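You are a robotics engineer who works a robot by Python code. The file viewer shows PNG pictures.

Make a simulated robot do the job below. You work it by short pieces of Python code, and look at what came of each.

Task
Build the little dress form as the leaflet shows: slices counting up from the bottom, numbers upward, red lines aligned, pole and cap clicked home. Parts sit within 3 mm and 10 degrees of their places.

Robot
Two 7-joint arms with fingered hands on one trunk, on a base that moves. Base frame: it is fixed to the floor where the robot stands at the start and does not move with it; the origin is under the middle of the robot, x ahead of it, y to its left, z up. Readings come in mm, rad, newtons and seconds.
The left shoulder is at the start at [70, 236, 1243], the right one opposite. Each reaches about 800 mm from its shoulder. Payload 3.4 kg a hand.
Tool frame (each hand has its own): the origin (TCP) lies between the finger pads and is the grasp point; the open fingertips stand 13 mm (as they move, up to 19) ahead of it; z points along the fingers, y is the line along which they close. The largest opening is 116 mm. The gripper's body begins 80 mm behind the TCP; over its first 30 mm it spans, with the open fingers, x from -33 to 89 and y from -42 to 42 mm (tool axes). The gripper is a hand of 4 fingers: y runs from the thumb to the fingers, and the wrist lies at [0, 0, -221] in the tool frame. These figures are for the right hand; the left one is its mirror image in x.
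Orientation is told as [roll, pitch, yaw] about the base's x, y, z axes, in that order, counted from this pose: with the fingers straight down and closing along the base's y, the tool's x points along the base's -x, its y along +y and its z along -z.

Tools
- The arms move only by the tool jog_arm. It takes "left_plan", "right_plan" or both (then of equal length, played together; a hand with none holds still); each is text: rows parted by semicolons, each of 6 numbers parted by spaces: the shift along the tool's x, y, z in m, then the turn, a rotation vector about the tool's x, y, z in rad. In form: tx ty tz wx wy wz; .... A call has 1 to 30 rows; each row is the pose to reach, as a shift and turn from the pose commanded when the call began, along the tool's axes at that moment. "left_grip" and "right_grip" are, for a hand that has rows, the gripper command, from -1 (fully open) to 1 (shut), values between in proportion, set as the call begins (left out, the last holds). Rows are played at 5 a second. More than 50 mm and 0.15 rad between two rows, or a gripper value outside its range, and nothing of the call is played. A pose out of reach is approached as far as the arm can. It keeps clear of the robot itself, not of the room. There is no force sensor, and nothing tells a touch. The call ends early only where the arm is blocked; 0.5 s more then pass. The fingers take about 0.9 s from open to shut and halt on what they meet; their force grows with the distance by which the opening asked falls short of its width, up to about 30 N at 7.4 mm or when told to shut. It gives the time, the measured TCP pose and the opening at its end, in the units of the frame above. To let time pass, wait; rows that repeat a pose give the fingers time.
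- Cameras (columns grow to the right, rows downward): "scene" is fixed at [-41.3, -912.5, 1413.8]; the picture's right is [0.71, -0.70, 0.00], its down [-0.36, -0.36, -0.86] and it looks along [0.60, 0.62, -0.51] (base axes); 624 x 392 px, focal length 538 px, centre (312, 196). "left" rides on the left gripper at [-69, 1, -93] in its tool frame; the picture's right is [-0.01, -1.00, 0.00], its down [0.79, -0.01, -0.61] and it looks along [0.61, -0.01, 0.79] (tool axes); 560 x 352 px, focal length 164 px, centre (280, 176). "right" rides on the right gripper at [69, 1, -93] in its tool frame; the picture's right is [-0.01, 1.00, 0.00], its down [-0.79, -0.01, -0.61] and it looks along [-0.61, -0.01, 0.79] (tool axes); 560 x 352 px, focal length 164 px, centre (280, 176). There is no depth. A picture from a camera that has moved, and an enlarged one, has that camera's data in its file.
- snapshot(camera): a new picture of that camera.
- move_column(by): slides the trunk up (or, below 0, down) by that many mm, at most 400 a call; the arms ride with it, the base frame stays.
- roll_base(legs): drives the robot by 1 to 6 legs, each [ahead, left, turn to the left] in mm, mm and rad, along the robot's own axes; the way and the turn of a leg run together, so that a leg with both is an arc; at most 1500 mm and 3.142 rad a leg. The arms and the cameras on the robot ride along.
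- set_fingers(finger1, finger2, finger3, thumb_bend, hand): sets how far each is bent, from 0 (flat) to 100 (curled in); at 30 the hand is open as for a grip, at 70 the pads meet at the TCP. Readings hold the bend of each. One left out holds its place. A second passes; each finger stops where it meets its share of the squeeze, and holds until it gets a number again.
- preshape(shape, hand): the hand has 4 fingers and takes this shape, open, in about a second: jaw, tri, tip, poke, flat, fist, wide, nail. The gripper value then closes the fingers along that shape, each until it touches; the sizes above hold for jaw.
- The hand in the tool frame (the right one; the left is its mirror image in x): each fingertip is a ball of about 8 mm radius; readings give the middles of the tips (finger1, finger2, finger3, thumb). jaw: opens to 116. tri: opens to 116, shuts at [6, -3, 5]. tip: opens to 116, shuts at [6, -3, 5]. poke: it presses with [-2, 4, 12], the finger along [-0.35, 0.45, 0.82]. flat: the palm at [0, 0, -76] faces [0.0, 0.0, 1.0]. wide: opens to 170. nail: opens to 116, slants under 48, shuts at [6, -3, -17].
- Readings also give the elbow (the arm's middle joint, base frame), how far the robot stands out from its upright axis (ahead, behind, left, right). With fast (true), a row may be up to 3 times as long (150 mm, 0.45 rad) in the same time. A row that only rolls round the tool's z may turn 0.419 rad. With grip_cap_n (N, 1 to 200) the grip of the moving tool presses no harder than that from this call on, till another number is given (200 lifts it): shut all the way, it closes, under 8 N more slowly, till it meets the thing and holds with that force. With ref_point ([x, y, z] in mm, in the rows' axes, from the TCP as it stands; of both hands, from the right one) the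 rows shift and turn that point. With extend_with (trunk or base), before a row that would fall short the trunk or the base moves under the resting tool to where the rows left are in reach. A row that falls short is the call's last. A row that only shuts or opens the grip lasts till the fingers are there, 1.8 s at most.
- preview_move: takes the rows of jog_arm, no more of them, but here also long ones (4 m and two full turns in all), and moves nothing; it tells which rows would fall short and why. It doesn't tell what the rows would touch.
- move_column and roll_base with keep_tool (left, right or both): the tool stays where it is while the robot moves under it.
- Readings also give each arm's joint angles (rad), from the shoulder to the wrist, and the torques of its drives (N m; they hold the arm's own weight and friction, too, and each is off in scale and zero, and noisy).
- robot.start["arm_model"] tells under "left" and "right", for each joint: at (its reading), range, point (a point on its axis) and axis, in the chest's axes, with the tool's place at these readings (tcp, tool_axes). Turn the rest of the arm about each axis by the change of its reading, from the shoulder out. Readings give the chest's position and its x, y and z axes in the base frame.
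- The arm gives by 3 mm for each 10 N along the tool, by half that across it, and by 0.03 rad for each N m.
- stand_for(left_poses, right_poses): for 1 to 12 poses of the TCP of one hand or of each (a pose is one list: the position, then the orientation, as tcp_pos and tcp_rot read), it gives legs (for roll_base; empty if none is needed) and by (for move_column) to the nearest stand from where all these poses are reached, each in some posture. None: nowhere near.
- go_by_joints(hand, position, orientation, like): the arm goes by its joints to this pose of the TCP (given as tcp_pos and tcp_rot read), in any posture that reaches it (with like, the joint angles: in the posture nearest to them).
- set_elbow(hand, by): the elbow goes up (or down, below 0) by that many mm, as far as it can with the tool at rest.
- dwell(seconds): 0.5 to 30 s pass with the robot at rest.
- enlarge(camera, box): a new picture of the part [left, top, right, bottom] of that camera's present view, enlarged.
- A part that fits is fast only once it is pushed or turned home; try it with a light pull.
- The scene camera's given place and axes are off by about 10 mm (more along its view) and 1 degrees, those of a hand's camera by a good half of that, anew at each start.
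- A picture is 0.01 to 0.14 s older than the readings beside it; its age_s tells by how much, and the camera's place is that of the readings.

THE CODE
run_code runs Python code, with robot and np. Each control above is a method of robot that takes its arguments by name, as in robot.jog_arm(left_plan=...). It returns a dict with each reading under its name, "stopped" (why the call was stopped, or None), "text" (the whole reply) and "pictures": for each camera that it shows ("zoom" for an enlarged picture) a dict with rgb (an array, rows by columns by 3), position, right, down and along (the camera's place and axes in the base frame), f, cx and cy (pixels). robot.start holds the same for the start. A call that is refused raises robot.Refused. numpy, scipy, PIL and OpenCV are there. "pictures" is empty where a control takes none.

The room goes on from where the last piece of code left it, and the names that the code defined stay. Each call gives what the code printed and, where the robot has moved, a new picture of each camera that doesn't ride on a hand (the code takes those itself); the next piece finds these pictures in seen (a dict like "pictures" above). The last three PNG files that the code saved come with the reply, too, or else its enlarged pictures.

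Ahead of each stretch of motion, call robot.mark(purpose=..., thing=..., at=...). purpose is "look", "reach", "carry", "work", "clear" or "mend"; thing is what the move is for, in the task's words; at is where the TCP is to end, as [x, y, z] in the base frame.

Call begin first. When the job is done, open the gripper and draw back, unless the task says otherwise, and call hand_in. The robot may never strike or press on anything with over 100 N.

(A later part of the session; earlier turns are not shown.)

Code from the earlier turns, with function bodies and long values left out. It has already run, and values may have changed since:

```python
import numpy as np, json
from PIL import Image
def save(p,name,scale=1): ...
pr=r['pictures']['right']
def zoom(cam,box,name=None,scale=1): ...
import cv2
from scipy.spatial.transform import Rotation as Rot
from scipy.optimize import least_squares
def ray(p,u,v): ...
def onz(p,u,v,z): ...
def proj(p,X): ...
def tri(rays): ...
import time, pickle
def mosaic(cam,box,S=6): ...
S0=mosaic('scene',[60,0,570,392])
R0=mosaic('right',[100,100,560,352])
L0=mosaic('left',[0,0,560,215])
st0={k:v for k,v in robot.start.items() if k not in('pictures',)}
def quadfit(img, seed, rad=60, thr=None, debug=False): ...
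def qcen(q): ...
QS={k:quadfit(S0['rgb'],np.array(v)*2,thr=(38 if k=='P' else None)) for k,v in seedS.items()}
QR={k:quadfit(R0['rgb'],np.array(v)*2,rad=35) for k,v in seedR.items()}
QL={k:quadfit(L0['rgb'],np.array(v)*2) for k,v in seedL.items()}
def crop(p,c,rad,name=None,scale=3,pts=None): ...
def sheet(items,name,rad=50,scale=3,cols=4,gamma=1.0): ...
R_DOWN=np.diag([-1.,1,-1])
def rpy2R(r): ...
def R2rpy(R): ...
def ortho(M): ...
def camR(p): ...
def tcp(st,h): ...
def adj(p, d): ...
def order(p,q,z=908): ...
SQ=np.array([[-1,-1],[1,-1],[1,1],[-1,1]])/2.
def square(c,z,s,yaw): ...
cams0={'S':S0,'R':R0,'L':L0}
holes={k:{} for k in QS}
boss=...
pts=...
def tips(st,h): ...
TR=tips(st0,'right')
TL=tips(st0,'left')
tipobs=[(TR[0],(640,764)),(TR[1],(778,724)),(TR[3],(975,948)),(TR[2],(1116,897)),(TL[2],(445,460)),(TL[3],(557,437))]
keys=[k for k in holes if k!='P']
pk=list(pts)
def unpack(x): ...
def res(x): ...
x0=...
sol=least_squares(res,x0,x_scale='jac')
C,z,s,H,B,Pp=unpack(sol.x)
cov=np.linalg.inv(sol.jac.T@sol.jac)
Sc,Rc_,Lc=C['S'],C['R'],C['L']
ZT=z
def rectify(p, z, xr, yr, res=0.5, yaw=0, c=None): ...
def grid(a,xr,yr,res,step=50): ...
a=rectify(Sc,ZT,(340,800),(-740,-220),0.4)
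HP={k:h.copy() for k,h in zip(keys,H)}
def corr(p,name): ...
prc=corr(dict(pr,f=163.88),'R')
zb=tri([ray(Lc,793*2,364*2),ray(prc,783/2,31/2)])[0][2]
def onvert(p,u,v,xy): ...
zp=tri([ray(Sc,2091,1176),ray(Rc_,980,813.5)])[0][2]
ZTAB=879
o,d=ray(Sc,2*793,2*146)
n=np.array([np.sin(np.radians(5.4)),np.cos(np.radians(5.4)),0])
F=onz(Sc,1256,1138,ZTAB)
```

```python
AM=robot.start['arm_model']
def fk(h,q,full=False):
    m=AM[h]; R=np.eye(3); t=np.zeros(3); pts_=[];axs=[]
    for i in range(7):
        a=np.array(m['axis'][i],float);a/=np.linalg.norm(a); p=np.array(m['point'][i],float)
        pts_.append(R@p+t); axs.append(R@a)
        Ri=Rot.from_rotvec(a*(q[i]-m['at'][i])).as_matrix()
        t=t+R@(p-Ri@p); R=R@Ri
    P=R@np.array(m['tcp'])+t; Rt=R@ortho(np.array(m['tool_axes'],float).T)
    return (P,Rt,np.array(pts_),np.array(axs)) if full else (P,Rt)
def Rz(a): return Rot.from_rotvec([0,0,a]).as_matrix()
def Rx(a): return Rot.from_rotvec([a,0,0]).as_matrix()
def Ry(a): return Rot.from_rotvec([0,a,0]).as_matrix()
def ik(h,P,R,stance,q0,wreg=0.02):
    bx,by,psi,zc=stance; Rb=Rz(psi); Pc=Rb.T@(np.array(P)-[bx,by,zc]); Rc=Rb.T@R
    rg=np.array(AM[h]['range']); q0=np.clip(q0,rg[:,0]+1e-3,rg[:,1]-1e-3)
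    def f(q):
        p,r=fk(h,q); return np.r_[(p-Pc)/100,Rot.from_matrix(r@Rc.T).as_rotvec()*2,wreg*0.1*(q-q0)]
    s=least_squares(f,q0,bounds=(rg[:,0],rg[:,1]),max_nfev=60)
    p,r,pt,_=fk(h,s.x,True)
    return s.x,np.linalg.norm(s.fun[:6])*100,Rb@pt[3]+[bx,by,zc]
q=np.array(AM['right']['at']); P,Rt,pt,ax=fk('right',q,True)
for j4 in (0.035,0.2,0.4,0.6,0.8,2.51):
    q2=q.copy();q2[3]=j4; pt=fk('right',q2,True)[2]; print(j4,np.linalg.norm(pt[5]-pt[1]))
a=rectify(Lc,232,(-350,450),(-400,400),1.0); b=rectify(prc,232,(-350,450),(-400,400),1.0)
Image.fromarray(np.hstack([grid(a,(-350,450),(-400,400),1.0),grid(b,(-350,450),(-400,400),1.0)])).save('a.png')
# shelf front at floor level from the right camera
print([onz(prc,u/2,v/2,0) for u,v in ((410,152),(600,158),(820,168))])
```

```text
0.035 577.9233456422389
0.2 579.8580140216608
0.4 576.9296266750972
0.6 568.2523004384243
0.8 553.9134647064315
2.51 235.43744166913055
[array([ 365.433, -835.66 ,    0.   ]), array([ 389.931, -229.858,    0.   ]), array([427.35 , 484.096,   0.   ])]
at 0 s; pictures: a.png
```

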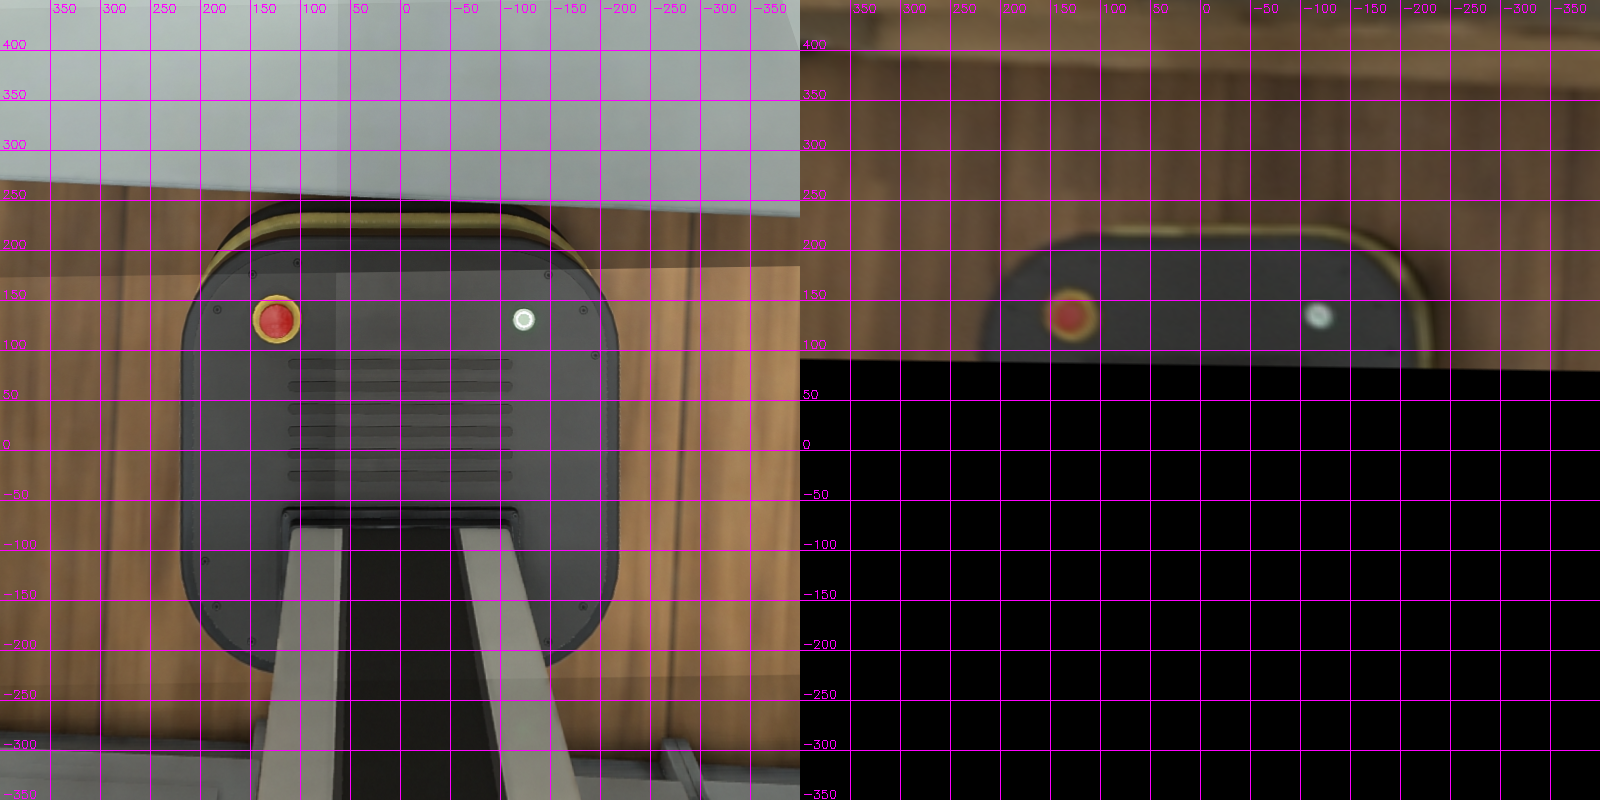

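```python
D=np.radians
def down(yaw): return Rz(yaw)@R_DOWN
def frame(zdir,xdir):
    z=np.array(zdir,float);z/=np.linalg.norm(z);x=np.array(xdir,float);x-=z*(x@z);x/=np.linalg.norm(x);return np.c_[x,np.cross(z,x),z]
def track(h,poses,stance,q):
    rg=np.array(AM[h]['range']); mid=rg.mean(1); out=[]
    for P,R in poses:
        q,e,el=ik(h,P,R,stance,q+0.05*(mid-q)); out.append((q,e,el))
    return out
def lin(A,B,n,rv=None):
    (P0,R0_),(P1,R1)=A,B
    if rv is None: rv=Rot.from_matrix(R1@R0_.T).as_rotvec()
    return [(np.array(P0)+(np.array(P1)-P0)*t,Rot.from_rotvec(np.array(rv)*t).as_matrix()@R0_) for t in np.linspace(0,1,n+1)[1:]]
stance=(65,-180,D(60),1243)
def ride(P,R,stance): return Rz(stance[2])@np.array(P)+[stance[0],stance[1],stance[3]-1243],Rz(stance[2])@R
A=ride(*tcp(st0,'right'),stance); print(A[0])
q=np.array(AM['right']['at'])
Bp=(np.array([729,-581,1000.]),down(D(-92.8))); Cp=(np.array([729,-581,906.]),down(D(-92.8)))
Dp=(np.array([480,-100,1080.]),frame([0.08,1,0],[0,0,1])); Ep=(np.array([499,252,1000.]),frame([0.08,1,0],[0,0,1]))
Mp=(np.array([600,-400,1060.]),frame([0.05,0.7,-0.7],[0,0.7,0.7]))
path=lin(A,Bp,10)+lin(Bp,Cp,2)+lin(Cp,Bp,2)+lin(Bp,Mp,5)+lin(Mp,(np.array([540,100,1060.]),Dp[1]),8)+lin((np.array([540,100,1060.]),Dp[1]),Ep,4)
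for (P,R),(q,e,el) in zip(path,track('right',path,stance,q)): print(P.round(),np.degrees(q).round(),round(e,1),el.round())
print(np.degrees(np.array(AM['right']['range'])).round().T)
# back rim of tray
print([onz(Sc,*proj(Sc,[x,y,ZT]),893) for x,y in ((733.5,-690),(739.5,-690),(752,-350))])
```

```text
[ 526.548  -71.775 1130.5  ]
[ 547. -123. 1117.] [ 41. 122. -32. 132. -64.  84. 127.] 0.0 [ 476. -419. 1357.]
[ 567. -174. 1104.] [ 45. 134. -45. 133. -62.  77. 128.] 0.0 [ 430. -440. 1381.]
[ 587. -225. 1091.] [ 45. 142. -55. 131. -61.  71. 130.] 0.0 [ 396. -446. 1398.]
[ 608. -275. 1078.] [ 44. 147. -64. 126. -60.  67. 133.] 0.0 [ 379. -446. 1407.]
[ 628. -326. 1065.] [ 47. 147. -73. 120. -62.  67. 139.] 0.0 [ 375. -457. 1395.]
[ 648. -377. 1052.] [ 44. 147. -79. 111. -58.  63. 142.] 0.0 [ 381. -451. 1400.]
[ 668. -428. 1039.] [ 41. 143. -86. 101. -53.  60. 145.] 0.0 [ 397. -446. 1398.]
[ 689. -479. 1026.] [ 39. 138. -92.  88. -46.  59. 149.] 0.0 [ 419. -443. 1386.]
[ 709. -530. 1013.] [ 39. 131. -98.  72. -39.  61. 152.] 0.0 [ 447. -441. 1362.]
[ 729. -581. 1000.] [  44.  119. -108.   50.  -31.   67.  156.] 0.0 [ 478. -437. 1317.]
[ 729. -581.  953.] [  48.  114. -117.   47.  -26.   62.  154.] 0.0 [ 490. -434. 1293.]
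[ 729. -581.  906.] [  55.  107. -133.   42.  -16.   59.  150.] 0.0 [ 504. -425. 1261.]
[ 729. -581.  953.] [  43.  113. -118.   47.  -20.   62.  152.] 0.0 [ 495. -428. 1295.]
[ 729. -581. 1000.] [  36.  118. -109.   50.  -20.   65.  152.] 0.0 [ 487. -426. 1323.]
[ 703. -545. 1012.] [  36.  127. -108.   62.  -15.   65.  150.] 0.0 [ 461. -435. 1353.]
[ 677. -509. 1024.] [  37.  133. -107.   72.  -10.   67.  147.] 0.0 [ 436. -442. 1372.]
[ 652. -472. 1036.] [  39.  139. -108.   80.   -5.   68.  144.] 0.0 [ 411. -448. 1385.]
[ 626. -436. 1048.] [  41.  144. -109.   88.   -0.   70.  141.] 0.0 [ 388. -452. 1394.]
[ 600. -400. 1060.] [  37.  147. -111.   96.   10.   72.  132.] 0.0 [ 381. -444. 1409.]
[ 592. -338. 1060.] [  30.  147. -108.  107.   21.   68.  127.] 0.0 [ 393. -424. 1425.]
[ 585. -275. 1060.] [  28.  147. -104.  116.   28.   63.  124.] 0.0 [ 397. -419. 1429.]
[ 578. -212. 1060.] [  30.  145. -100.  124.   33.   57.  122.] 0.0 [ 401. -424. 1421.]
[ 570. -150. 1060.] [ 34. 141. -97. 130.  40.  49. 118.] 0.0 [ 413. -434. 1402.]
[ 562.  -88. 1060.] [ 40. 133. -95. 134.  48.  41. 111.] 0.0 [ 436. -444. 1368.]
[ 555.  -25. 1060.] [ 48. 122. -96. 135.  61.  34.  99.] 0.0 [ 470. -442. 1322.]
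[ 548.   38. 1060.] [ 51. 108. -95. 133.  78.  33.  81.] 0.0 [ 511. -414. 1278.]
[ 540.  100. 1060.] [ 51.  94. -92. 127.  92.  36.  68.] 0.0 [ 544. -369. 1236.]
[ 530.  138. 1045.] [ 49.  84. -89. 123.  99.  36.  59.] 0.0 [ 556. -337. 1208.]
[ 520.  176. 1030.] [ 47.  75. -86. 117. 105.  35.  52.] 0.0 [ 561. -304. 1179.]
[ 509.  214. 1015.] [ 46.  66. -83. 110. 108.  33.  47.] 0.0 [ 559. -271. 1151.]
[ 499.  252. 1000.] [ 45.  57. -80. 103. 110.  32.  44.] 0.0 [ 550. -238. 1125.]
[[ -66.  -23. -147.    2. -164. -115. -172.]
 [ 170.  147.  147.  144.  164.  115.  172.]]
[array([ 743.631, -686.982,  893.   ]), array([ 749.709, -686.982,  893.   ]), array([ 762.372, -342.563,  893.   ])]
at 0 s; pictures: none, as the robot has not moved
```

```python
def arcpath(A,B,n,yawA,yawB,c=np.array([304,-240.])):
    a=A[:2]-c;b=B[:2]-c; ta,tb=np.arctan2(a[1],a[0]),np.arctan2(b[1],b[0]); ra,rb=np.linalg.norm(a),np.linalg.norm(b)
    out=[]
    for t in np.linspace(0,1,n+1)[1:]:
        th=ta+(tb-ta)*t; r=ra+(rb-ra)*t-0*np.sin(np.pi*t)
        out.append((np.r_[c+r*np.array([np.cos(th),np.sin(th)]),A[2]+(B[2]-A[2])*np.sin(t*np.pi/2)],down(yawA+(yawB-yawA)*t)))
    return out
for k,zc,y1 in ((5,1275,265.4),(3,1275,85.4),(10,1345,265.4),(13,1345,85.4)):
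    stn=(65,-180,D(60),zc); Pk=np.r_[HP[k][:2],901.5]
    q,e,el=ik('right',Pk,down(D(87.2)),stn,D(np.array([40,120,-100,60,-30,60,-10.])))
    print(k,np.degrees(q).round(),round(e,1),el.round())
    path=arcpath(Pk,np.array([499.5,260,1205]),10,D(87.2),D(y1))+[(np.array([499.5,260,1125]),down(D(y1)))]
    for (P,R),(q,e,el) in list(zip(path,track('right',path,stn,q)))[1::3]+[]: print('   ',P.round(),np.degrees(q).round(),round(e,1),el.round())
print('left')
A=ride(*tcp(st0,'left'),stance); print(A[0])
RL=frame([np.cos(D(-10)),np.sin(D(-10)),0],[0,1,0]); CL=np.array([285,277,1100.]); PL=CL-RL@np.array([-69,1,-93])
path=lin(A,(PL,RL),10)
for (P,R),(q,e,el) in zip(path,track('left',path,stance,np.array(AM['left']['at']))): print(P.round(),np.degrees(q).round(),round(e,1),el.round())
print(np.degrees(np.linalg.norm(Rot.from_matrix(RL@A[1].T).as_rotvec())))
```

```text
5 [  -1.   90. -136.   44.   56.   61.  -62.] 0.0 [ 528. -394. 1254.]
    [ 791. -459.  995.] [-16. 113. -75.  54.   2.  58. -58.] 0.0 [ 544. -344. 1353.]
    [ 830. -142. 1116.] [-38. 134. -23.  54. -17.  72. -68.] 0.0 [ 544. -225. 1404.]
    [ 680.  142. 1190.] [-59. 147.  47.  46. -55.  92. -76.] 0.0 [ 523. -118. 1385.]
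    [ 500.  260. 1125.] [-66. 147.  66.  77. -69.  76. -76.] 41.9 [ 525. -106. 1364.]
3 [  53.  147. -147.   97.  -26.   26.  -49.] 5.4 [ 346. -486. 1387.]
    [ 606. -540.  995.] [  28.  138. -112.   95.  -21.   39.  -27.] 0.0 [ 427. -425. 1435.]
    [ 771. -258. 1116.] [ -9. 139. -51.  82. -19.  61.  13.] 0.0 [ 496. -294. 1463.]
    [ 692.   89. 1190.] [-42. 147.  18.  60. -36.  82.  61.] 0.0 [ 513. -156. 1431.]
    [ 500.  260. 1125.] [-66. 147.  66.  77. -69.  76. 104.] 42.0 [ 525. -106. 1364.]
10 [ 10. 109. -98. 136.   5. -28. -34.] 0.0 [ 527. -386. 1404.]
    [ 528. -278.  995.] [-18. 139. -63. 138.  14.  -2. -57.] 0.0 [ 510. -278. 1521.]
    [ 627. -124. 1116.] [ -8. 145. -33. 119. -39.  40. -36.] 0.0 [ 477. -277. 1555.]
    [ 605.  107. 1190.] [-39. 147.  19.  85. -41.  67. -66.] 0.0 [ 508. -164. 1512.]
    [ 500.  260. 1125.] [-66. 147.  55.  82. -67.  63. -76.] 49.6 [ 528. -106. 1430.]
13 [  47.  103. -137.   64.   -3.   34.  -34.] 0.0 [ 515. -413. 1358.]
    [ 764. -381.  995.] [ 24. 109. -81.  72. -45.  48.  11.] 0.0 [ 523. -391. 1404.]
    [ 789. -109. 1116.] [  46.   79.  -38.   71. -100.   95.   52.] 0.0 [ 564. -314. 1314.]
    [ 659.  144. 1190.] [  80.   41.  -56.   60. -111.  109.   78.] 0.0 [ 552. -127. 1322.]
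    [ 500.  260. 1125.] [  82.   20.  -74.   56. -103.   97.   99.] 0.0 [ 493.  -43. 1318.]
left
[ 240.428  191.451 1128.2  ]
[ 255.  205. 1125.] [ 95.  22. -77. 106. -94. 102. -19.] 0.0 [ -44.  263. 1272.]
[ 270.  219. 1122.] [  97.   24.  -81.  112. -104.   96.  -28.] 0.0 [ -52.  264. 1277.]
[ 285.  233. 1119.] [  97.   27.  -86.  118. -115.   89.  -35.] 0.0 [ -66.  267. 1278.]
[ 300.  246. 1117.] [  97.   31.  -91.  123. -129.   80.  -43.] 0.0 [ -84.  270. 1273.]
[ 314.  260. 1114.] [ 101.   35. -102.  126. -143.   66.  -46.] 0.0 [-105.  269. 1284.]
[ 329.  274. 1111.] [  96.   40. -105.  125. -160.   54.  -53.] 0.0 [-127.  271. 1261.]
[ 344.  288. 1108.] [  50.   40.  -63.  120. -164.   42. -100.] 0.0 [-152.  233. 1109.]
[ 359.  301. 1105.] [  55.   43.  -70.  111. -162.   19. -110.] 0.0 [-160.  241. 1127.]
[ 374.  315. 1102.] [  66.   42.  -82.   97. -164.   -5. -114.] 0.0 [-144.  255. 1155.]
[ 389.  329. 1099.] [  74.   35.  -92.   78. -164.  -28. -120.] 0.0 [-106.  264. 1176.]
165.8798654068965
at 0 s; pictures: none, as the robot has not moved
```

```python
def rows_from(base,poses):
    P0,R0_=base; out=[]; prev=np.zeros(3)
    for P,R in poses:
        t=R0_.T@(np.array(P)-P0)/1000; w=Rot.from_matrix(R0_.T@R).as_rotvec()
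        n=np.linalg.norm(w)
        if n>1e-6:
            alt=w-2*np.pi*w/n
            if np.linalg.norm(alt-prev)<np.linalg.norm(w-prev): w=alt
        prev=w; out.append(' '.join('%.5f'%v for v in np.r_[t,w]))
    return '; '.join(out)
def unride(poses,stn): return [(Rz(stn[2]).T@(np.array(P)-[stn[0],stn[1],stn[3]-1243]),Rz(stn[2]).T@R) for P,R in poses]
def shoulder(stn): return (Rz(stn[2])@[67.3,-234.6,0])[:2]+stn[:2]
def stance_for(sh,psi,zc): b=np.array(sh)-(Rz(psi)@[67.3,-234.6,0])[:2]; return (b[0],b[1],psi,zc)
def cycle(k,stn,y1):
    c=shoulder(stn); Pk=np.r_[HP[k][:2],901.5]; top=np.array([499.5,260,1205])
    return arcpath(top,Pk+[0,0,80],5,D(y1),D(87.2),c)+[(Pk,down(D(87.2))),(Pk+[0,0,60],down(D(87.2)))]+arcpath(Pk+[0,0,60],top,5,D(87.2),D(y1),c)+[(top-[0,0,80],down(D(y1)))]
for sh,psi in (((301,-243),55),((290,-243),50),((255,-200),35)):
    stn=stance_for(sh,D(psi),1275); print(np.round(stn,2))
    for k,y1 in ((5,265.4),(3,85.4),(6,265.4)):
        A=ride(*tcp(st0,'right'),stn); top=np.array([499.5,260,1205]); c=shoulder(stn)
        poses=arcpath(A[0],top,4,D(psi),D(y1),c)+cycle(k,stn,y1)
        try: r=robot.preview_move(right_plan=rows_from(tcp(st0,'right'),unride(poses,stn))); print('  ',k,r['text'].split('right fingertips')[0][:500])
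        except robot.Refused as e: print('  ',k,'refused',e)
```

```text
[  70.23 -163.57    0.96 1275.  ]
   5 every row is in reach

   3 right hand would fall short: row 16, 17 (row 16: joint 1, 2 at its end (1 is at the shoulder); short by 141.0 mm and 0.0 rad; another posture of the arm reaches the last pose; with extend_with the robot looks for a place from which the rows are in reach)

   6 right hand would fall short: row 8, 9, 10, 12, 13, 14, 15, 16, 17 (row 8: joint 2 at its end (1 is at the shoulder); short by 25.0 mm and 0.105 rad; another posture of the arm reaches the last pose; with extend_with the robot looks for a place from which the rows are in reach)

[  67.03 -143.76    0.87 1275.  ]
   5 every row is in reach

   3 right hand would fall short: row 16, 17 (row 16: joint 1, 2 at its end (1 is at the shoulder); short by 182.0 mm and 0.0 rad; another posture of the arm reaches the last pose; with extend_with the robot looks for a place from which the rows are in reach)

   6 right hand would fall short: row 9, 10, 12, 13, 14, 15, 16, 17 (row 9: joint 2 at its end (1 is at the shoulder); short by 106.0 mm and 0.541 rad; another posture of the arm reaches the last pose; with extend_with the robot looks for a place from which the rows are in reach)

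[  65.31  -46.43    0.61 1275.  ]
   5 right hand would fall short: row 9, 10, 11, 12 (row 9: the arm is stretched; short by 79.0 mm and 0.209 rad; another posture of the arm reaches the last pose; with extend_with the robot looks for a place from which the rows are in reach)

   3 every row is in reach

   6 right hand would fall short: row 16, 17 (row 16: joint 1, 2 at its end (1 is at the shoulder); short by 186.0 mm and 0.576 rad; another posture of the arm reaches the last pose; with extend_with the robot looks for a place from which the rows are in reach)
at 0 s; pictures: scene
```

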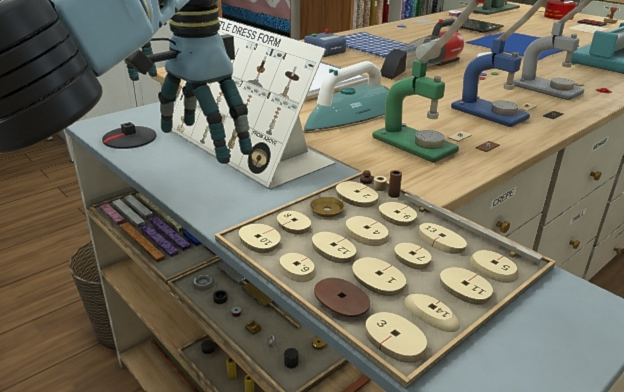

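```python
def sstep(t): t=np.clip(t,0,1); return t*t*(3-2*t)
def sweep(Pk,top,yawA,yawB,c,rmid,n=12,zp=0.55):
    a=Pk[:2]-c;b=top[:2]-c; ta,tb=np.arctan2(a[1],a[0]),np.arctan2(b[1],b[0]); ra,rb=np.linalg.norm(a),np.linalg.norm(b)
    out=[]
    for t in np.linspace(0,1,n+1):
        th=ta+(tb-ta)*t; r=ra+(rb-ra)*t+(rmid-(ra+rb)/2)*4*t*(1-t)
        out.append((np.r_[c+r*np.array([np.cos(th),np.sin(th)]),Pk[2]+(top[2]-Pk[2])*np.sin(min(1,t/zp)*np.pi/2)],down(yawA+(yawB-yawA)*t)))
    return out
def prev(poses,stn,h='right'):
    try:
        r=robot.preview_move(**{h+'_plan':rows_from(tcp(st0,h),unride(poses,stn))}); t=r['text'].split(h+' fingertips')[0]
        if 'every row' in t: return 'ok'
        import re
        m=re.search(r'short: row (\d+).*?\(row \d+: (.*?)[;(].*?short by ([\d.]+) mm and ([\d.]+)',t); return 'r%s %s %s'%(m.group(1),m.group(2)[:12],m.group(3)) if m else t[:200]
    except robot.Refused as e: return 'refused '+str(e)[:80]
HP['P']=np.array([424.7,-518.4,D(-2.8)])
top=np.array([499.5,260,1205]); t0=time.time()
for sh,psi,zc in (((290,-255),50,1360),((290,-250),50,1420),((279,-245),45,1400),((255,-215),35,1400)):
    stn=stance_for(sh,D(psi),zc); c=shoulder(stn); print(np.round(stn,2))
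    for rmid in (400,490):
        o=[]
        for k,y1 in ((5,265.4),(3,85.4),(6,265.4),(10,265.4),('P',85.4),(8,85.4)):
            A=ride(*tcp(st0,'right'),stn); Pk=np.r_[HP[k][:2],901.5]
            sw=sweep(Pk+[0,0,40],top,D(87.2),D(y1),c,rmid,9)
            poses=arcpath(A[0],top,4,D(psi),D(265.4),c)+sweep(Pk+[0,0,40],top,D(87.2),D(265.4),c,rmid,9)[::-1][1:]+[(Pk,down(D(87.2)))]+sw+[(top-[0,0,80],down(D(y1)))]
            o.append('%s:%s'%(k,prev(poses,stn)))
        print('   ',rmid,o)
print(time.time()-t0)
```

```text
[  67.03 -155.76    0.87 1360.  ]
    400 ['5:r15 joint 4 at i 29.0', '3:r23 joint 1, 2 a 13.0', '6:ok', '10:ok', 'P:r23 joint 1, 2 a 27.0', '8:ok']
    490 ['5:ok', '3:r23 joint 1, 2 a 76.0', '6:ok', '10:ok', 'P:ok', '8:ok']
[  67.03 -150.76    0.87 1420.  ]
    400 ['5:r13 the arm is s 20.0', '3:r14 joint 2, 3 a 41.0', '6:r14 joint 3, 5 a 20.0', '10:ok', 'P:r18 joint 2, 5 a 25.0', '8:ok']
    490 ['5:r13 the arm is s 27.0', '3:r14 joint 2, 3 a 41.0', '6:r14 joint 3, 5 a 21.0', '10:ok', 'P:r19 joint 2, 5 a 31.0', '8:ok']
[  65.52 -126.7     0.79 1400.  ]
    400 ['5:r13 the arm is s 22.0', '3:ok', '6:ok', '10:ok', 'P:ok', '8:ok']
    490 ['5:r13 the arm is s 30.0', '3:ok', '6:ok', '10:ok', 'P:ok', '8:ok']
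[  65.31  -61.43    0.61 1400.  ]
    400 ['5:r13 the arm is s 74.0', '3:ok', '6:ok', '10:ok', 'P:ok', '8:ok']
    490 ['5:r13 the arm is s 118.0', '3:ok', '6:ok', '10:ok', 'P:ok', '8:ok']
73.74633741378784
at 0 s; pictures: scene
```

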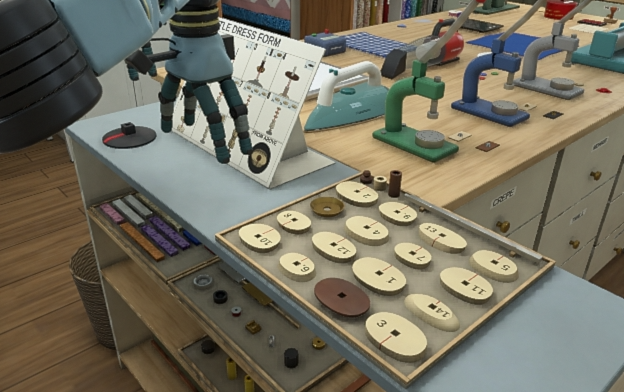

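```python
def drawballs(p,Xs,r=8,scale=0.5,col=(255,0,0),a=None):
    if a is None: a=cv2.resize(p['rgb'],None,fx=scale,fy=scale,interpolation=cv2.INTER_AREA).copy()
    for X in Xs:
        d=X-p['position'];L=np.linalg.norm(d);d=d/L;u=np.cross(d,[0.3,0.5,0.8]);u/=np.linalg.norm(u);v=np.cross(d,u)
        th=np.linspace(0,2*np.pi,60); ring=X+r*(np.outer(np.cos(th),u)+np.outer(np.sin(th),v))
        cv2.polylines(a,[np.round(proj(p,ring)*scale).astype(np.int32)],True,col,1)
    return a
a=drawballs(Rc_,TR); a=drawballs(R0,TR,col=(255,255,0),a=a); Image.fromarray(a[50:420,100:1100]).resize((1600,592)).save('a.png')
a=drawballs(Lc,TL); a=drawballs(L0,TL,col=(255,255,0),a=a); Image.fromarray(a[340:645,400:1300]).resize((1600,542)).save('b.png')
HP['dish']=np.array([597.7,-321.2,0]);HP['sleeve']=np.array([738.8,-371.7,0]);HP['neck']=np.array([740.6,-333.5,0]);HP['cap']=np.array([740.7,-296.3,0])
stn=(63,-127,D(45),1400); c=shoulder(stn); print(c)
o=[]
for k,y1 in (('dish',85.4),(1,265.4),(2,265.4),(4,265.4),(7,265.4),(9,265.4),(11,265.4),(12,265.4),(13,85.4),(14,265.4),('neck',85.4)):
    A=ride(*tcp(st0,'right'),stn); Pk=np.r_[HP[k][:2],901.5]; rmid=420
    sw=sweep(Pk+[0,0,40],top,D(87.2),D(y1),c,rmid,9)
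    poses=arcpath(A[0],top,4,D(45),D(265.4),c)+sweep(Pk+[0,0,40],top,D(87.2),D(265.4),c,rmid,9)[::-1][1:]+[(Pk,down(D(87.2)))]+sw+[(top-[0,0,80],down(D(y1)))]
    o.append('%s:%s'%(k,prev(poses,stn)))
print(o)
stn=(63,-127,D(45),1243)
A=ride(*tcp(st0,'right'),stn)
Bp=(np.array([730,-565,980.]),down(D(-92.8))); Cp=(np.array([730,-565,897.]),down(D(-92.8)))
RI=frame([np.cos(D(85.4)),np.sin(D(85.4)),0],[0,0,1]); Mp=(np.array([620,-380,1060.]),frame([0.05,0.7,-0.7],[0,0.7,0.7]))
path=lin(A,Bp,4)+[Cp,Bp]+lin(Bp,Mp,3)+lin(Mp,(np.array([540,100,1070.]),RI),4)+[(np.array([499,255,1050.]),RI),(np.array([499,255,1005.]),RI)]
print(prev(path,stn))
def watch(Cpos,az,pitch):
    z=np.array([np.cos(az)*np.cos(pitch),np.sin(az)*np.cos(pitch),np.sin(pitch)]); R=frame(z,[0,0,-1]); return np.array(Cpos)-R@np.array([-69,1,-93]),R
A=ride(*tcp(st0,'left'),stn); W1=watch([290,277,1000],D(-4.6),D(10)); print(W1[0])
print(prev(lin(A,W1,6),stn,'left'))
for (P,R),(q,e,el) in zip(lin(A,W1,6),track('left',lin(A,W1,6),stn,np.array(AM['left']['at']))): print(P.round(),np.degrees(q).round(),round(e,1),el.round())
print(onz(Lc,1400,1060,0),onz(Lc,2000,1085,0))
```

```text
[ 276.476 -245.299]
['dish:ok', '1:ok', '2:ok', '4:ok', '7:ok', '9:ok', '11:ok', '12:ok', '13:ok', '14:ok', 'neck:ok']
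ok
[393.155 267.697 948.198]
ok
[ 339.  200. 1098.] [  88.   32.  -76.  116. -100.   93.  -13.] 0.0 [  32.  349. 1242.]
[ 350.  213. 1068.] [  83.   42.  -82.  129. -120.   77.  -14.] 0.0 [ -17.  360. 1221.]
[ 361.  227. 1038.] [  71.   52.  -86.  134. -148.   59.  -15.] 0.0 [ -67.  357. 1182.]
[ 372.  241. 1008.] [  11.   41.  -40.  129. -164.   41.  -54.] 0.0 [-129.  252. 1034.]
[382. 254. 978.] [   5.   40.  -40.  114. -164.    6.  -66.] 0.0 [-141.  233. 1024.]
[393. 268. 948.] [  15.   36.  -51.   89. -164.  -29.  -71.] 0.0 [-105.  245. 1021.]
[-475.635  459.063    0.   ] [-513.161 -491.138    0.   ]
at 0 s; pictures: scene, a.png, b.png
```

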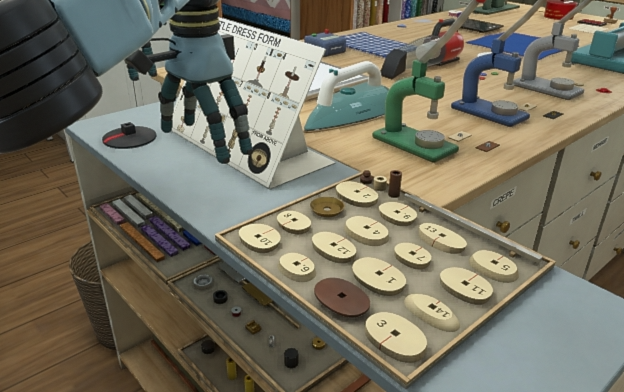

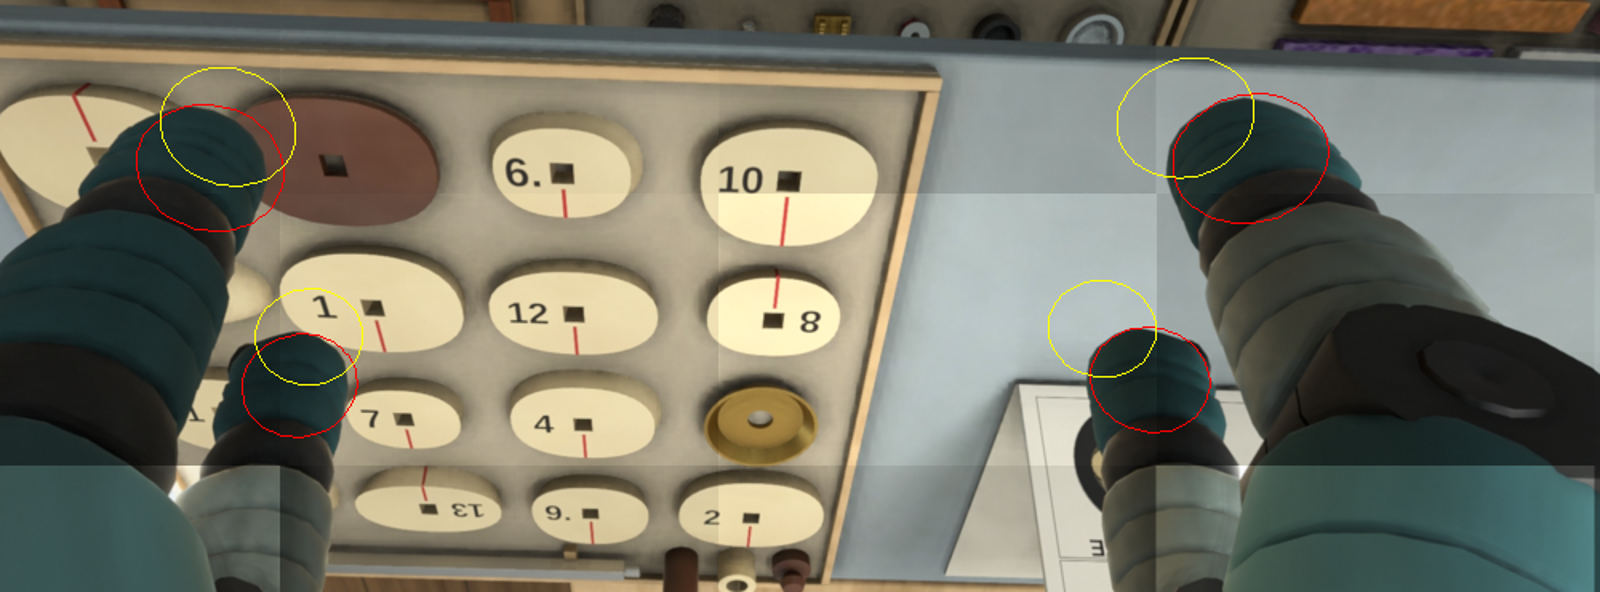

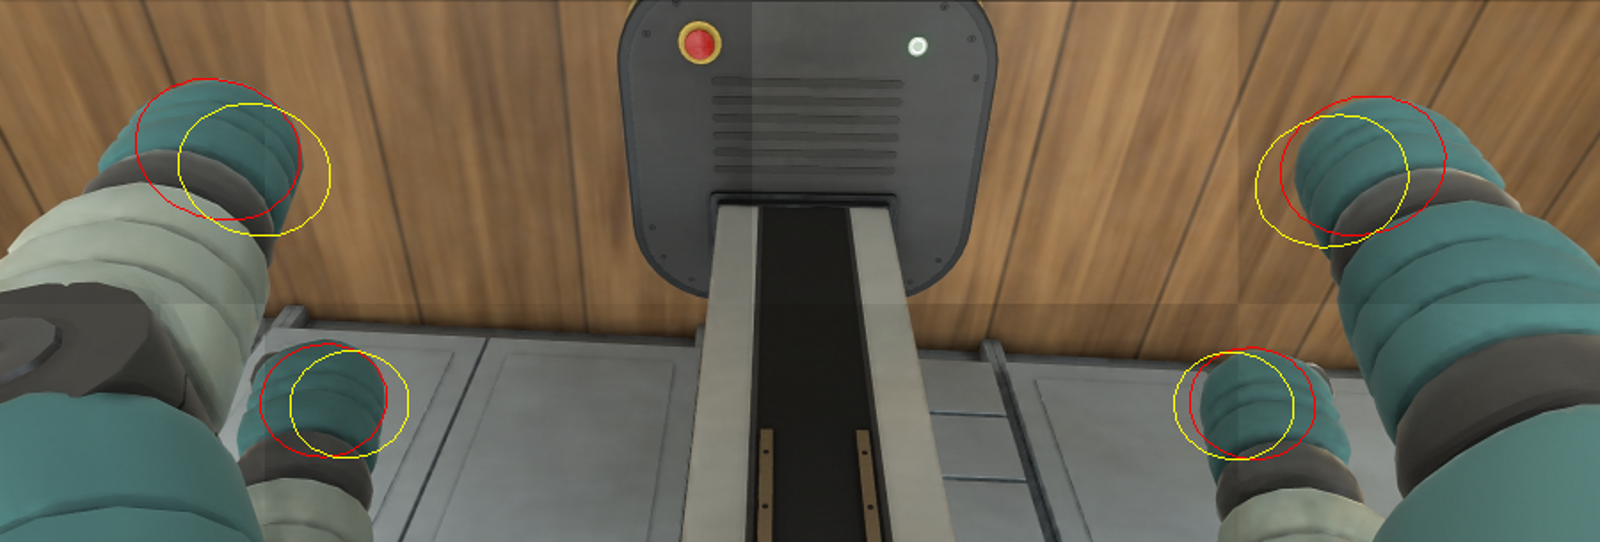

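```python
from scipy.interpolate import BSpline
LOG=[]; ST={}; cmd={}
def keep(r,show=True):
    global ST
    ST={k:v for k,v in r.items() if k!='pictures'}; LOG.append((dict(ST),{h:(c[0].copy(),c[1].copy()) for h,c in cmd.items()}))
    if show:
        print('t',r.get('clock'),'stopped',r['stopped'],'chest',r.get('chest position'))
        for h in ('right','left'):
            s='%s %s %s open %s q %s elbow %s'%(h,r[h+'_tcp_pos'],np.degrees(r[h+'_tcp_rot']).round(1),r[h+'_opening'],np.degrees(r[h+'_joint angles']).round(),r[h+'_elbow'])
            if h in cmd:
                P,R=tcp(r,h); s+=' err %s %s'%((P-cmd[h][0]).round(1),np.degrees(Rot.from_matrix(R@cmd[h][1].T).as_rotvec()).round(2))
            print(s)
    return r
th=D(45); v=Rz(-th/2)[:2,:2]@np.array([63,-127])/(np.sin(th/2)/(th/2)); print(v)
robot.mark(purpose='reach',thing='pole',at=[537,-142,1130])
r=keep(robot.roll_base(legs=[[float(v[0]),float(v[1]),float(th)]])); print(r['text'])
```

```text
[   9.855 -145.144]
t 2.6 stopped None chest [66.1, -126.0, 1243.3]
right [536.6, -133.4, 1131.1] [ 0.1  0.1 45.9] open 115.9 q [ 29. 102. -10. 130. -69.  98. 127.] elbow [472.2, -430.0, 1303.7]
left [323.6, 191.1, 1128.9] [ 0.1  0.1 45.8] open 115.8 q [ 92.  23. -73. 102. -84. 107.  -9.] elbow [67.0, 330.8, 1262.6]
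clock: 2.6
left_tcp_pos: [323.6, 191.1, 1128.9]
left_tcp_rot: [0.002, 0.002, 0.799]
left_opening: 115.8
left_shape: jaw
left_bend: [30.0, 30.0, 30.0, 30.0]
left_fingertips: [[-18.8, 66.4, 5.0], [19.9, 66.2, 5.0], [19.3, -66.5, 5.3], [-18.7, -65.9, 4.3]]
left_joint angles: [1.609, 0.398, -1.281, 1.785, -1.468, 1.861, -0.162]
left_joint torques: [11.0, -0.28, 5.11, -0.4, -0.07, -0.06, -0.03]
left_elbow: [67.0, 330.8, 1262.6]
right_tcp_pos: [536.6, -133.4, 1131.1]
right_tcp_rot: [0.002, 0.002, 0.801]
right_opening: 115.9
right_shape: jaw
right_bend: [30.0, 30.0, 30.0, 30.0]
right_fingertips: [[19.1, 65.4, 5.3], [-18.7, 65.3, 5.3], [-19.1, -66.4, 5.2], [18.9, -65.6, 5.5]]
right_joint angles: [0.508, 1.784, -0.178, 2.272, -1.208, 1.702, 2.224]
right_joint torques: [3.23, 5.95, 4.18, -2.2, -0.06, -0.01, -0.05]
right_elbow: [472.2, -430.0, 1303.7]
trunk travel left (down, up): [-750.0, 190.0]
robot x, y, heading: [67.6, -127.1, 0.802]
stands out: [505.0, 263.0, 379.0, 577.0]
chest position: [66.1, -126.0, 1243.3]
chest axes: [[0.6955, 0.7185, -0.0015], [-0.7185, 0.6955, 0.0006], [0.0015, 0.0007, 1.0]]
at 3 s; pictures: scene
```

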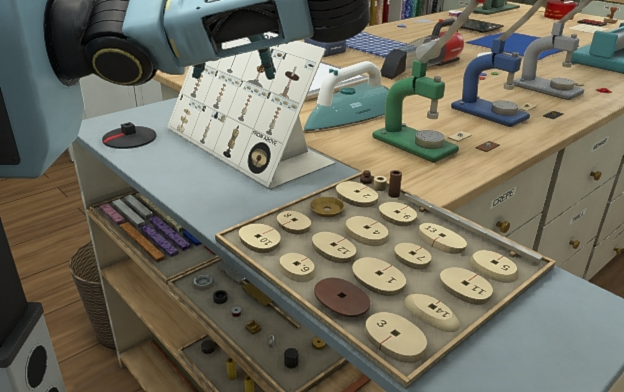

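```python
a=zoom('scene',[165,60,269,125.3],'z1.png',2)
b=zoom('scene',[165,105,269,170.3],'z2.png',2)
ST1=dict(ST)
R1=mosaic('right',[95,0,465,352]); L1=mosaic('left',[250,0,560,180])
for h,p in (('left',L1),('right',R1)):
    P,Rm=tcp(ST,h); print(h,Rm.T@(p['position']-P),'\n',(Rm.T@camR(p)).T)
Image.fromarray(R1['rgb'][::-1,::-1]).resize((1110,1056)).save('z3.png')
```

```text
left [-69.713   2.489 -93.535] 
 [[-0.013 -1.    -0.001]
 [ 0.795 -0.009 -0.606]
 [ 0.606 -0.009  0.795]]
right [ 68.023  -0.805 -93.766] 
 [[-0.007  1.     0.001]
 [-0.795 -0.005 -0.607]
 [-0.607 -0.005  0.795]]
at 3 s; pictures: z1.png, z2.png, z3.png
```

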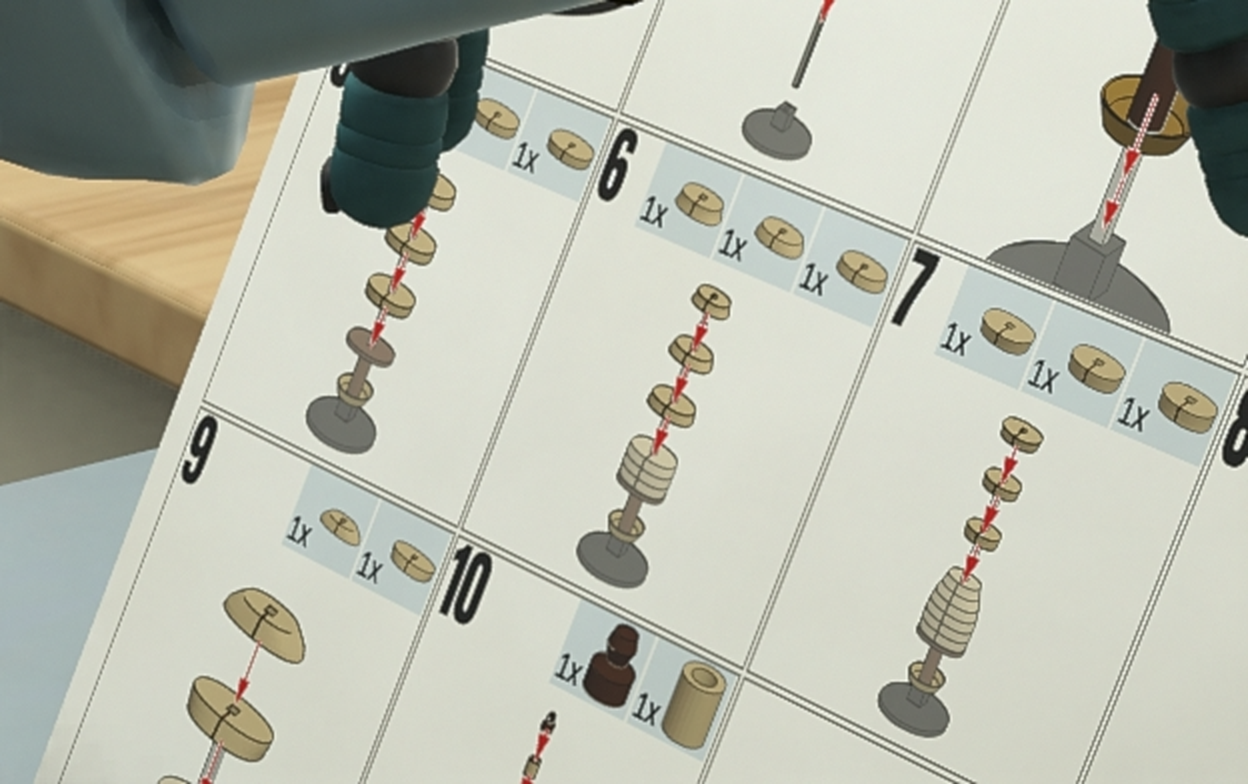

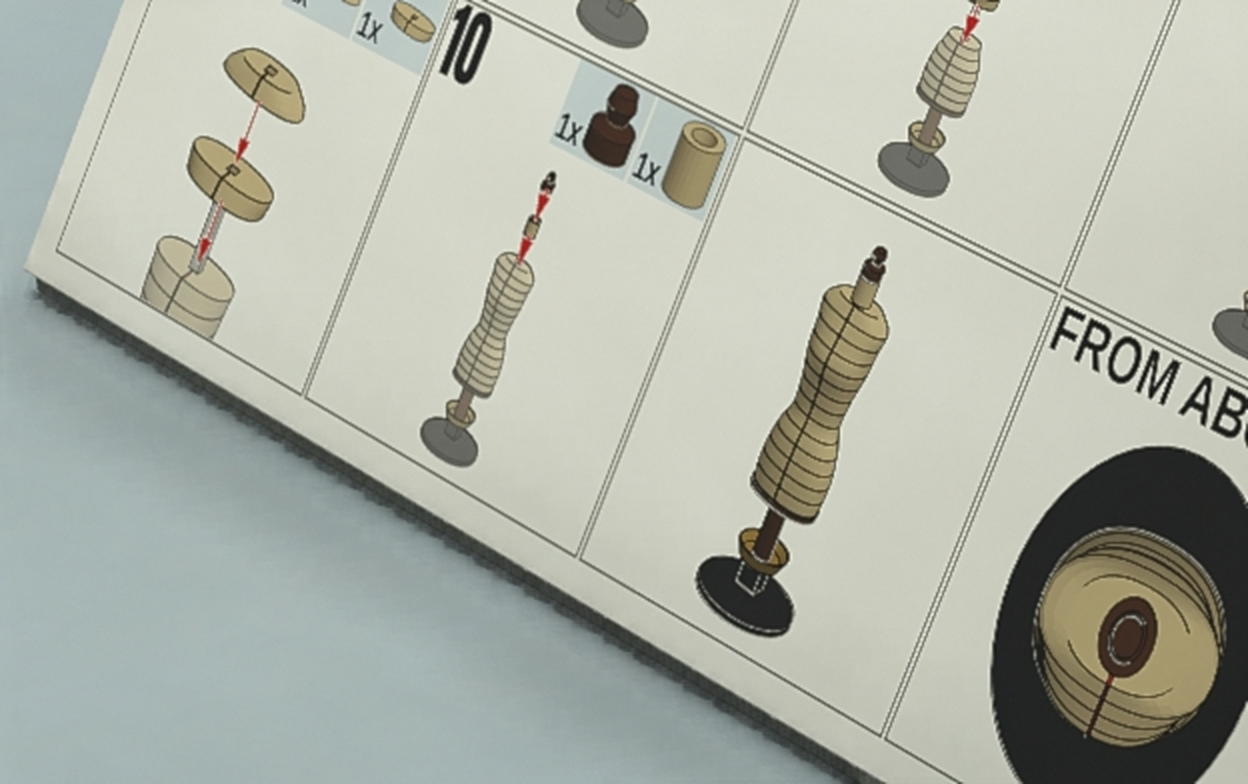

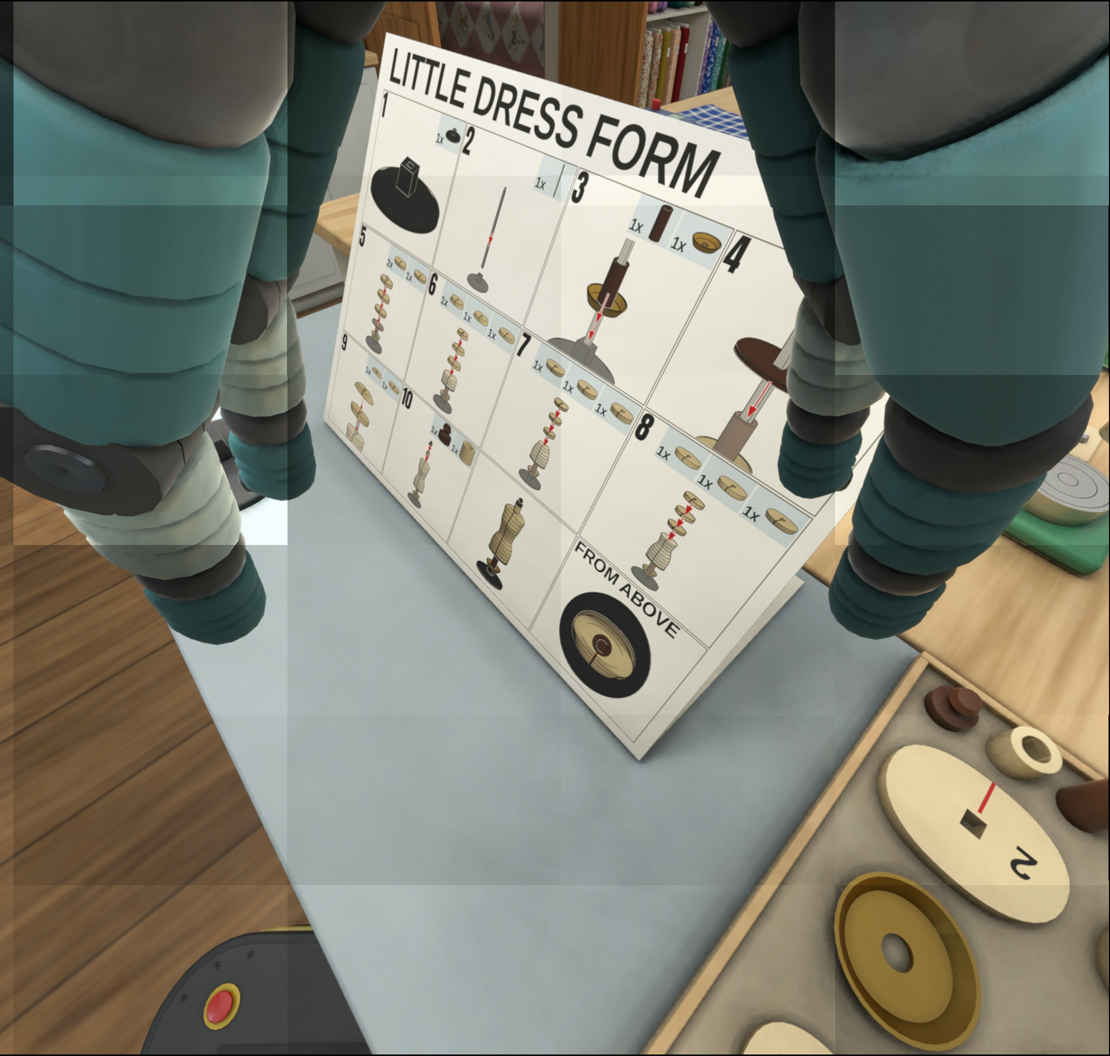

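```python
for h in ('left','right'): cmd[h]=tcp(ST,h)
def gv(w): return float(np.clip(1-2*w/116.,-1,1))
def dense_lin(A,B,n=60,rv=None): return [A]+lin(A,B,n,rv)
def timing(path,vmax=46.,wmax=0.14,acc=3,n=None):
    P=np.array([p for p,_ in path]); Rs=Rot.from_matrix(np.array([r for _,r in path]))
    ds=np.maximum(np.linalg.norm(np.diff(P,axis=0),axis=1)/vmax,(Rs[1:]*Rs[:-1].inv()).magnitude()/wmax)+1e-9
    s=np.r_[0,np.cumsum(ds)]; L=s[-1]
    def prof(m):
        i=np.arange(m)+0.5; return np.minimum(1,np.minimum(i,m-i)/max(acc,1e-6)+0.1)
    if n is None:
        n=1
        while prof(n).sum()<L: n+=1
    u=np.cumsum(prof(n)); u=u/u[-1]*L
    out=[]
    for x in u:
        i=min(np.searchsorted(s,x,side='right')-1,len(s)-2); f=(x-s[i])/(s[i+1]-s[i])
        out.append((P[i]+(P[i+1]-P[i])*f,(Rot.from_rotvec((Rs[i+1]*Rs[i].inv()).as_rotvec()*f)*Rs[i]).as_matrix()))
    return out
def jog(right=None,left=None,show=True,preview=False,**kw):
    a={}
    if right is not None: a['right_plan']=rows_from(cmd['right'],right)
    if left is not None: a['left_plan']=rows_from(cmd['left'],left)
    if preview: return robot.preview_move(**a)['text']
    r=robot.jog_arm(**a,**kw)
    if right is not None: cmd['right']=(np.array(right[-1][0],float),right[-1][1])
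    if left is not None: cmd['left']=(np.array(left[-1][0],float),left[-1][1])
    keep(r,show)
    if r['stopped']: print('STOPPED',r['text'][:600])
    return r
def bez(ctrl,n=80):
    ctrl=np.array(ctrl,float); k=min(3,len(ctrl)-1); m=len(ctrl)
    kn=np.r_[[0]*k,np.linspace(0,1,m-k+1),[1]*k]; return BSpline(kn,ctrl,k)(np.linspace(0,1,n))
def withrot(Ps,R0_,rv,a=0.,b=1.):
    s=np.r_[0,np.cumsum(np.linalg.norm(np.diff(Ps,axis=0),axis=1))]; s/=s[-1]
    return [(p,Rot.from_rotvec(np.array(rv)*np.clip((t-a)/(b-a),0,1)).as_matrix()@R0_) for p,t in zip(Ps,s)]
def rvto(R0_,R1): return Rot.from_matrix(R1@R0_.T).as_rotvec()
Rp=down(D(-92.5)); Php=np.array([730.5,-565,965.])
pr_=withrot(bez([cmd['right'][0],[640,-400,1110],Php+[0,0,70],Php]),cmd['right'][1],rvto(cmd['right'][1],Rp),0,0.95)
W1=watch([288,277,975],D(-4.6),D(20)); print(W1[0])
pl_=withrot(bez([cmd['left'][0],[350,265,1060],W1[0]]),cmd['left'][1],rvto(cmd['left'][1],W1[1]),0,1)
n=max(len(timing(pr_)),len(timing(pl_))); print(n)
rr=timing(pr_,n=n); ll=timing(pl_,n=n)
print(jog(rr,ll,preview=True))
for P,R in ll[::2]: print(P.round(),(P+R@[0,0,-221]).round(),(P+R@[33,0,13]).round(),(P+R@[33,0,-80]).round())
```

```text
[398.553 267.102 941.969]
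21
every row is in reach
left fingertips at the last pose, as now bent (base frame): [[402.0, 333.0, 962.0], [415.0, 332.0, 926.0], [404.0, 200.0, 926.0], [391.0, 201.0, 962.0]]
right fingertips at the last pose, as now bent (base frame): [[798.0, -549.0, 960.0], [797.0, -587.0, 960.0], [665.0, -581.0, 960.0], [666.0, -543.0, 960.0]]
[ 324.  193. 1127.] [ 319.  191. 1348.] [ 302.  170. 1113.] [ 299.  169. 1206.]
[ 329.  206. 1114.] [ 290.  192. 1331.] [ 308.  184. 1096.] [ 291.  178. 1187.]
[ 336.  220. 1097.] [ 254.  194. 1300.] [ 318.  201. 1073.] [ 283.  191. 1158.]
[ 344.  232. 1078.] [ 221.  199. 1259.] [ 329.  217. 1049.] [ 278.  203. 1125.]
[ 351.  243. 1058.] [ 194.  206. 1209.] [ 342.  230. 1026.] [ 276.  215. 1089.]
[ 360.  251. 1037.] [ 174.  215. 1151.] [ 356.  241. 1003.] [ 278.  226. 1051.]
[ 368.  257. 1016.] [ 162.  227. 1088.] [371. 250. 981.] [ 284.  238. 1012.]
[377. 262. 994.] [ 159.  242. 1023.] [386. 257. 961.] [294. 249. 972.]
[386. 265. 973.] [166. 258. 956.] [401. 262. 941.] [309. 259. 934.]
[395. 267. 951.] [182. 276. 894.] [416. 265. 923.] [326. 268. 899.]
[399. 267. 942.] [192. 284. 866.] [422. 265. 915.] [335. 272. 884.]
at 3 s; pictures: scene
```

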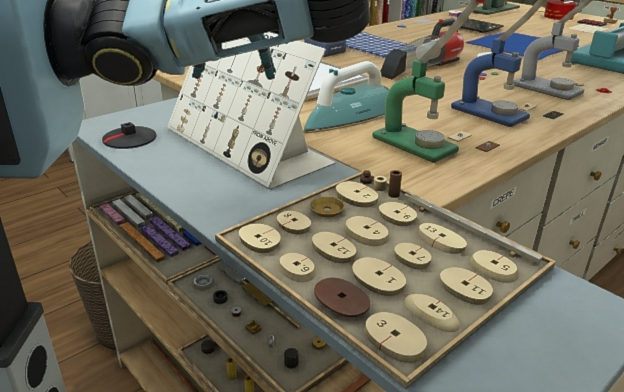

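```python
robot.mark(purpose='reach',thing='pole',at=[730,-565,965])
r=jog(rr,ll,right_grip=gv(30)); print(r['right_fingertips'])
ST2=dict(ST)
a=robot.snapshot(camera='right')['pictures']['right']; b=robot.snapshot(camera='left')['pictures']['left']
save(a,'a.png',2); save(b,'b.png',2)
for h,p in (('left',b),('right',a)):
    P,Rm=tcp(ST,h); print(h,Rm.T@(p['position']-P),cmd[h][1].T@(p['position']-cmd[h][0]))
```

```text
t 8.4 stopped None chest [66.0, -127.6, 1244.4]
right [730.3, -565.2, 964.2] [  0.1   0.1 -92.7] open 29.3 q [ 42. 104. -85.  45. -51.  70. 163.] elbow [462.4, -447.7, 1275.3] err [-0.2 -0.2 -0.8] [ 0.11 -0.06 -0.2 ]
left [397.4, 265.6, 942.2] [-179.7  -70.   175.3] open 115.8 q [  23.   32.  -63.   76. -151.  -47.  -80.] elbow [-71.1, 249.5, 1023.0] err [-1.2 -1.5  0.2] [-0.11 -0.03  0.23]
[[19.2, 23.1, 4.8], [-19.2, 22.9, 4.9], [-18.4, -23.1, 5.0], [19.3, -23.2, 5.3]]
left [-69.914   3.551 -94.465] [-70.412   1.581 -95.418]
right [ 67.317   1.228 -94.264] [ 66.915   1.182 -93.6  ]
at 8 s; pictures: scene, a.png, b.png
```

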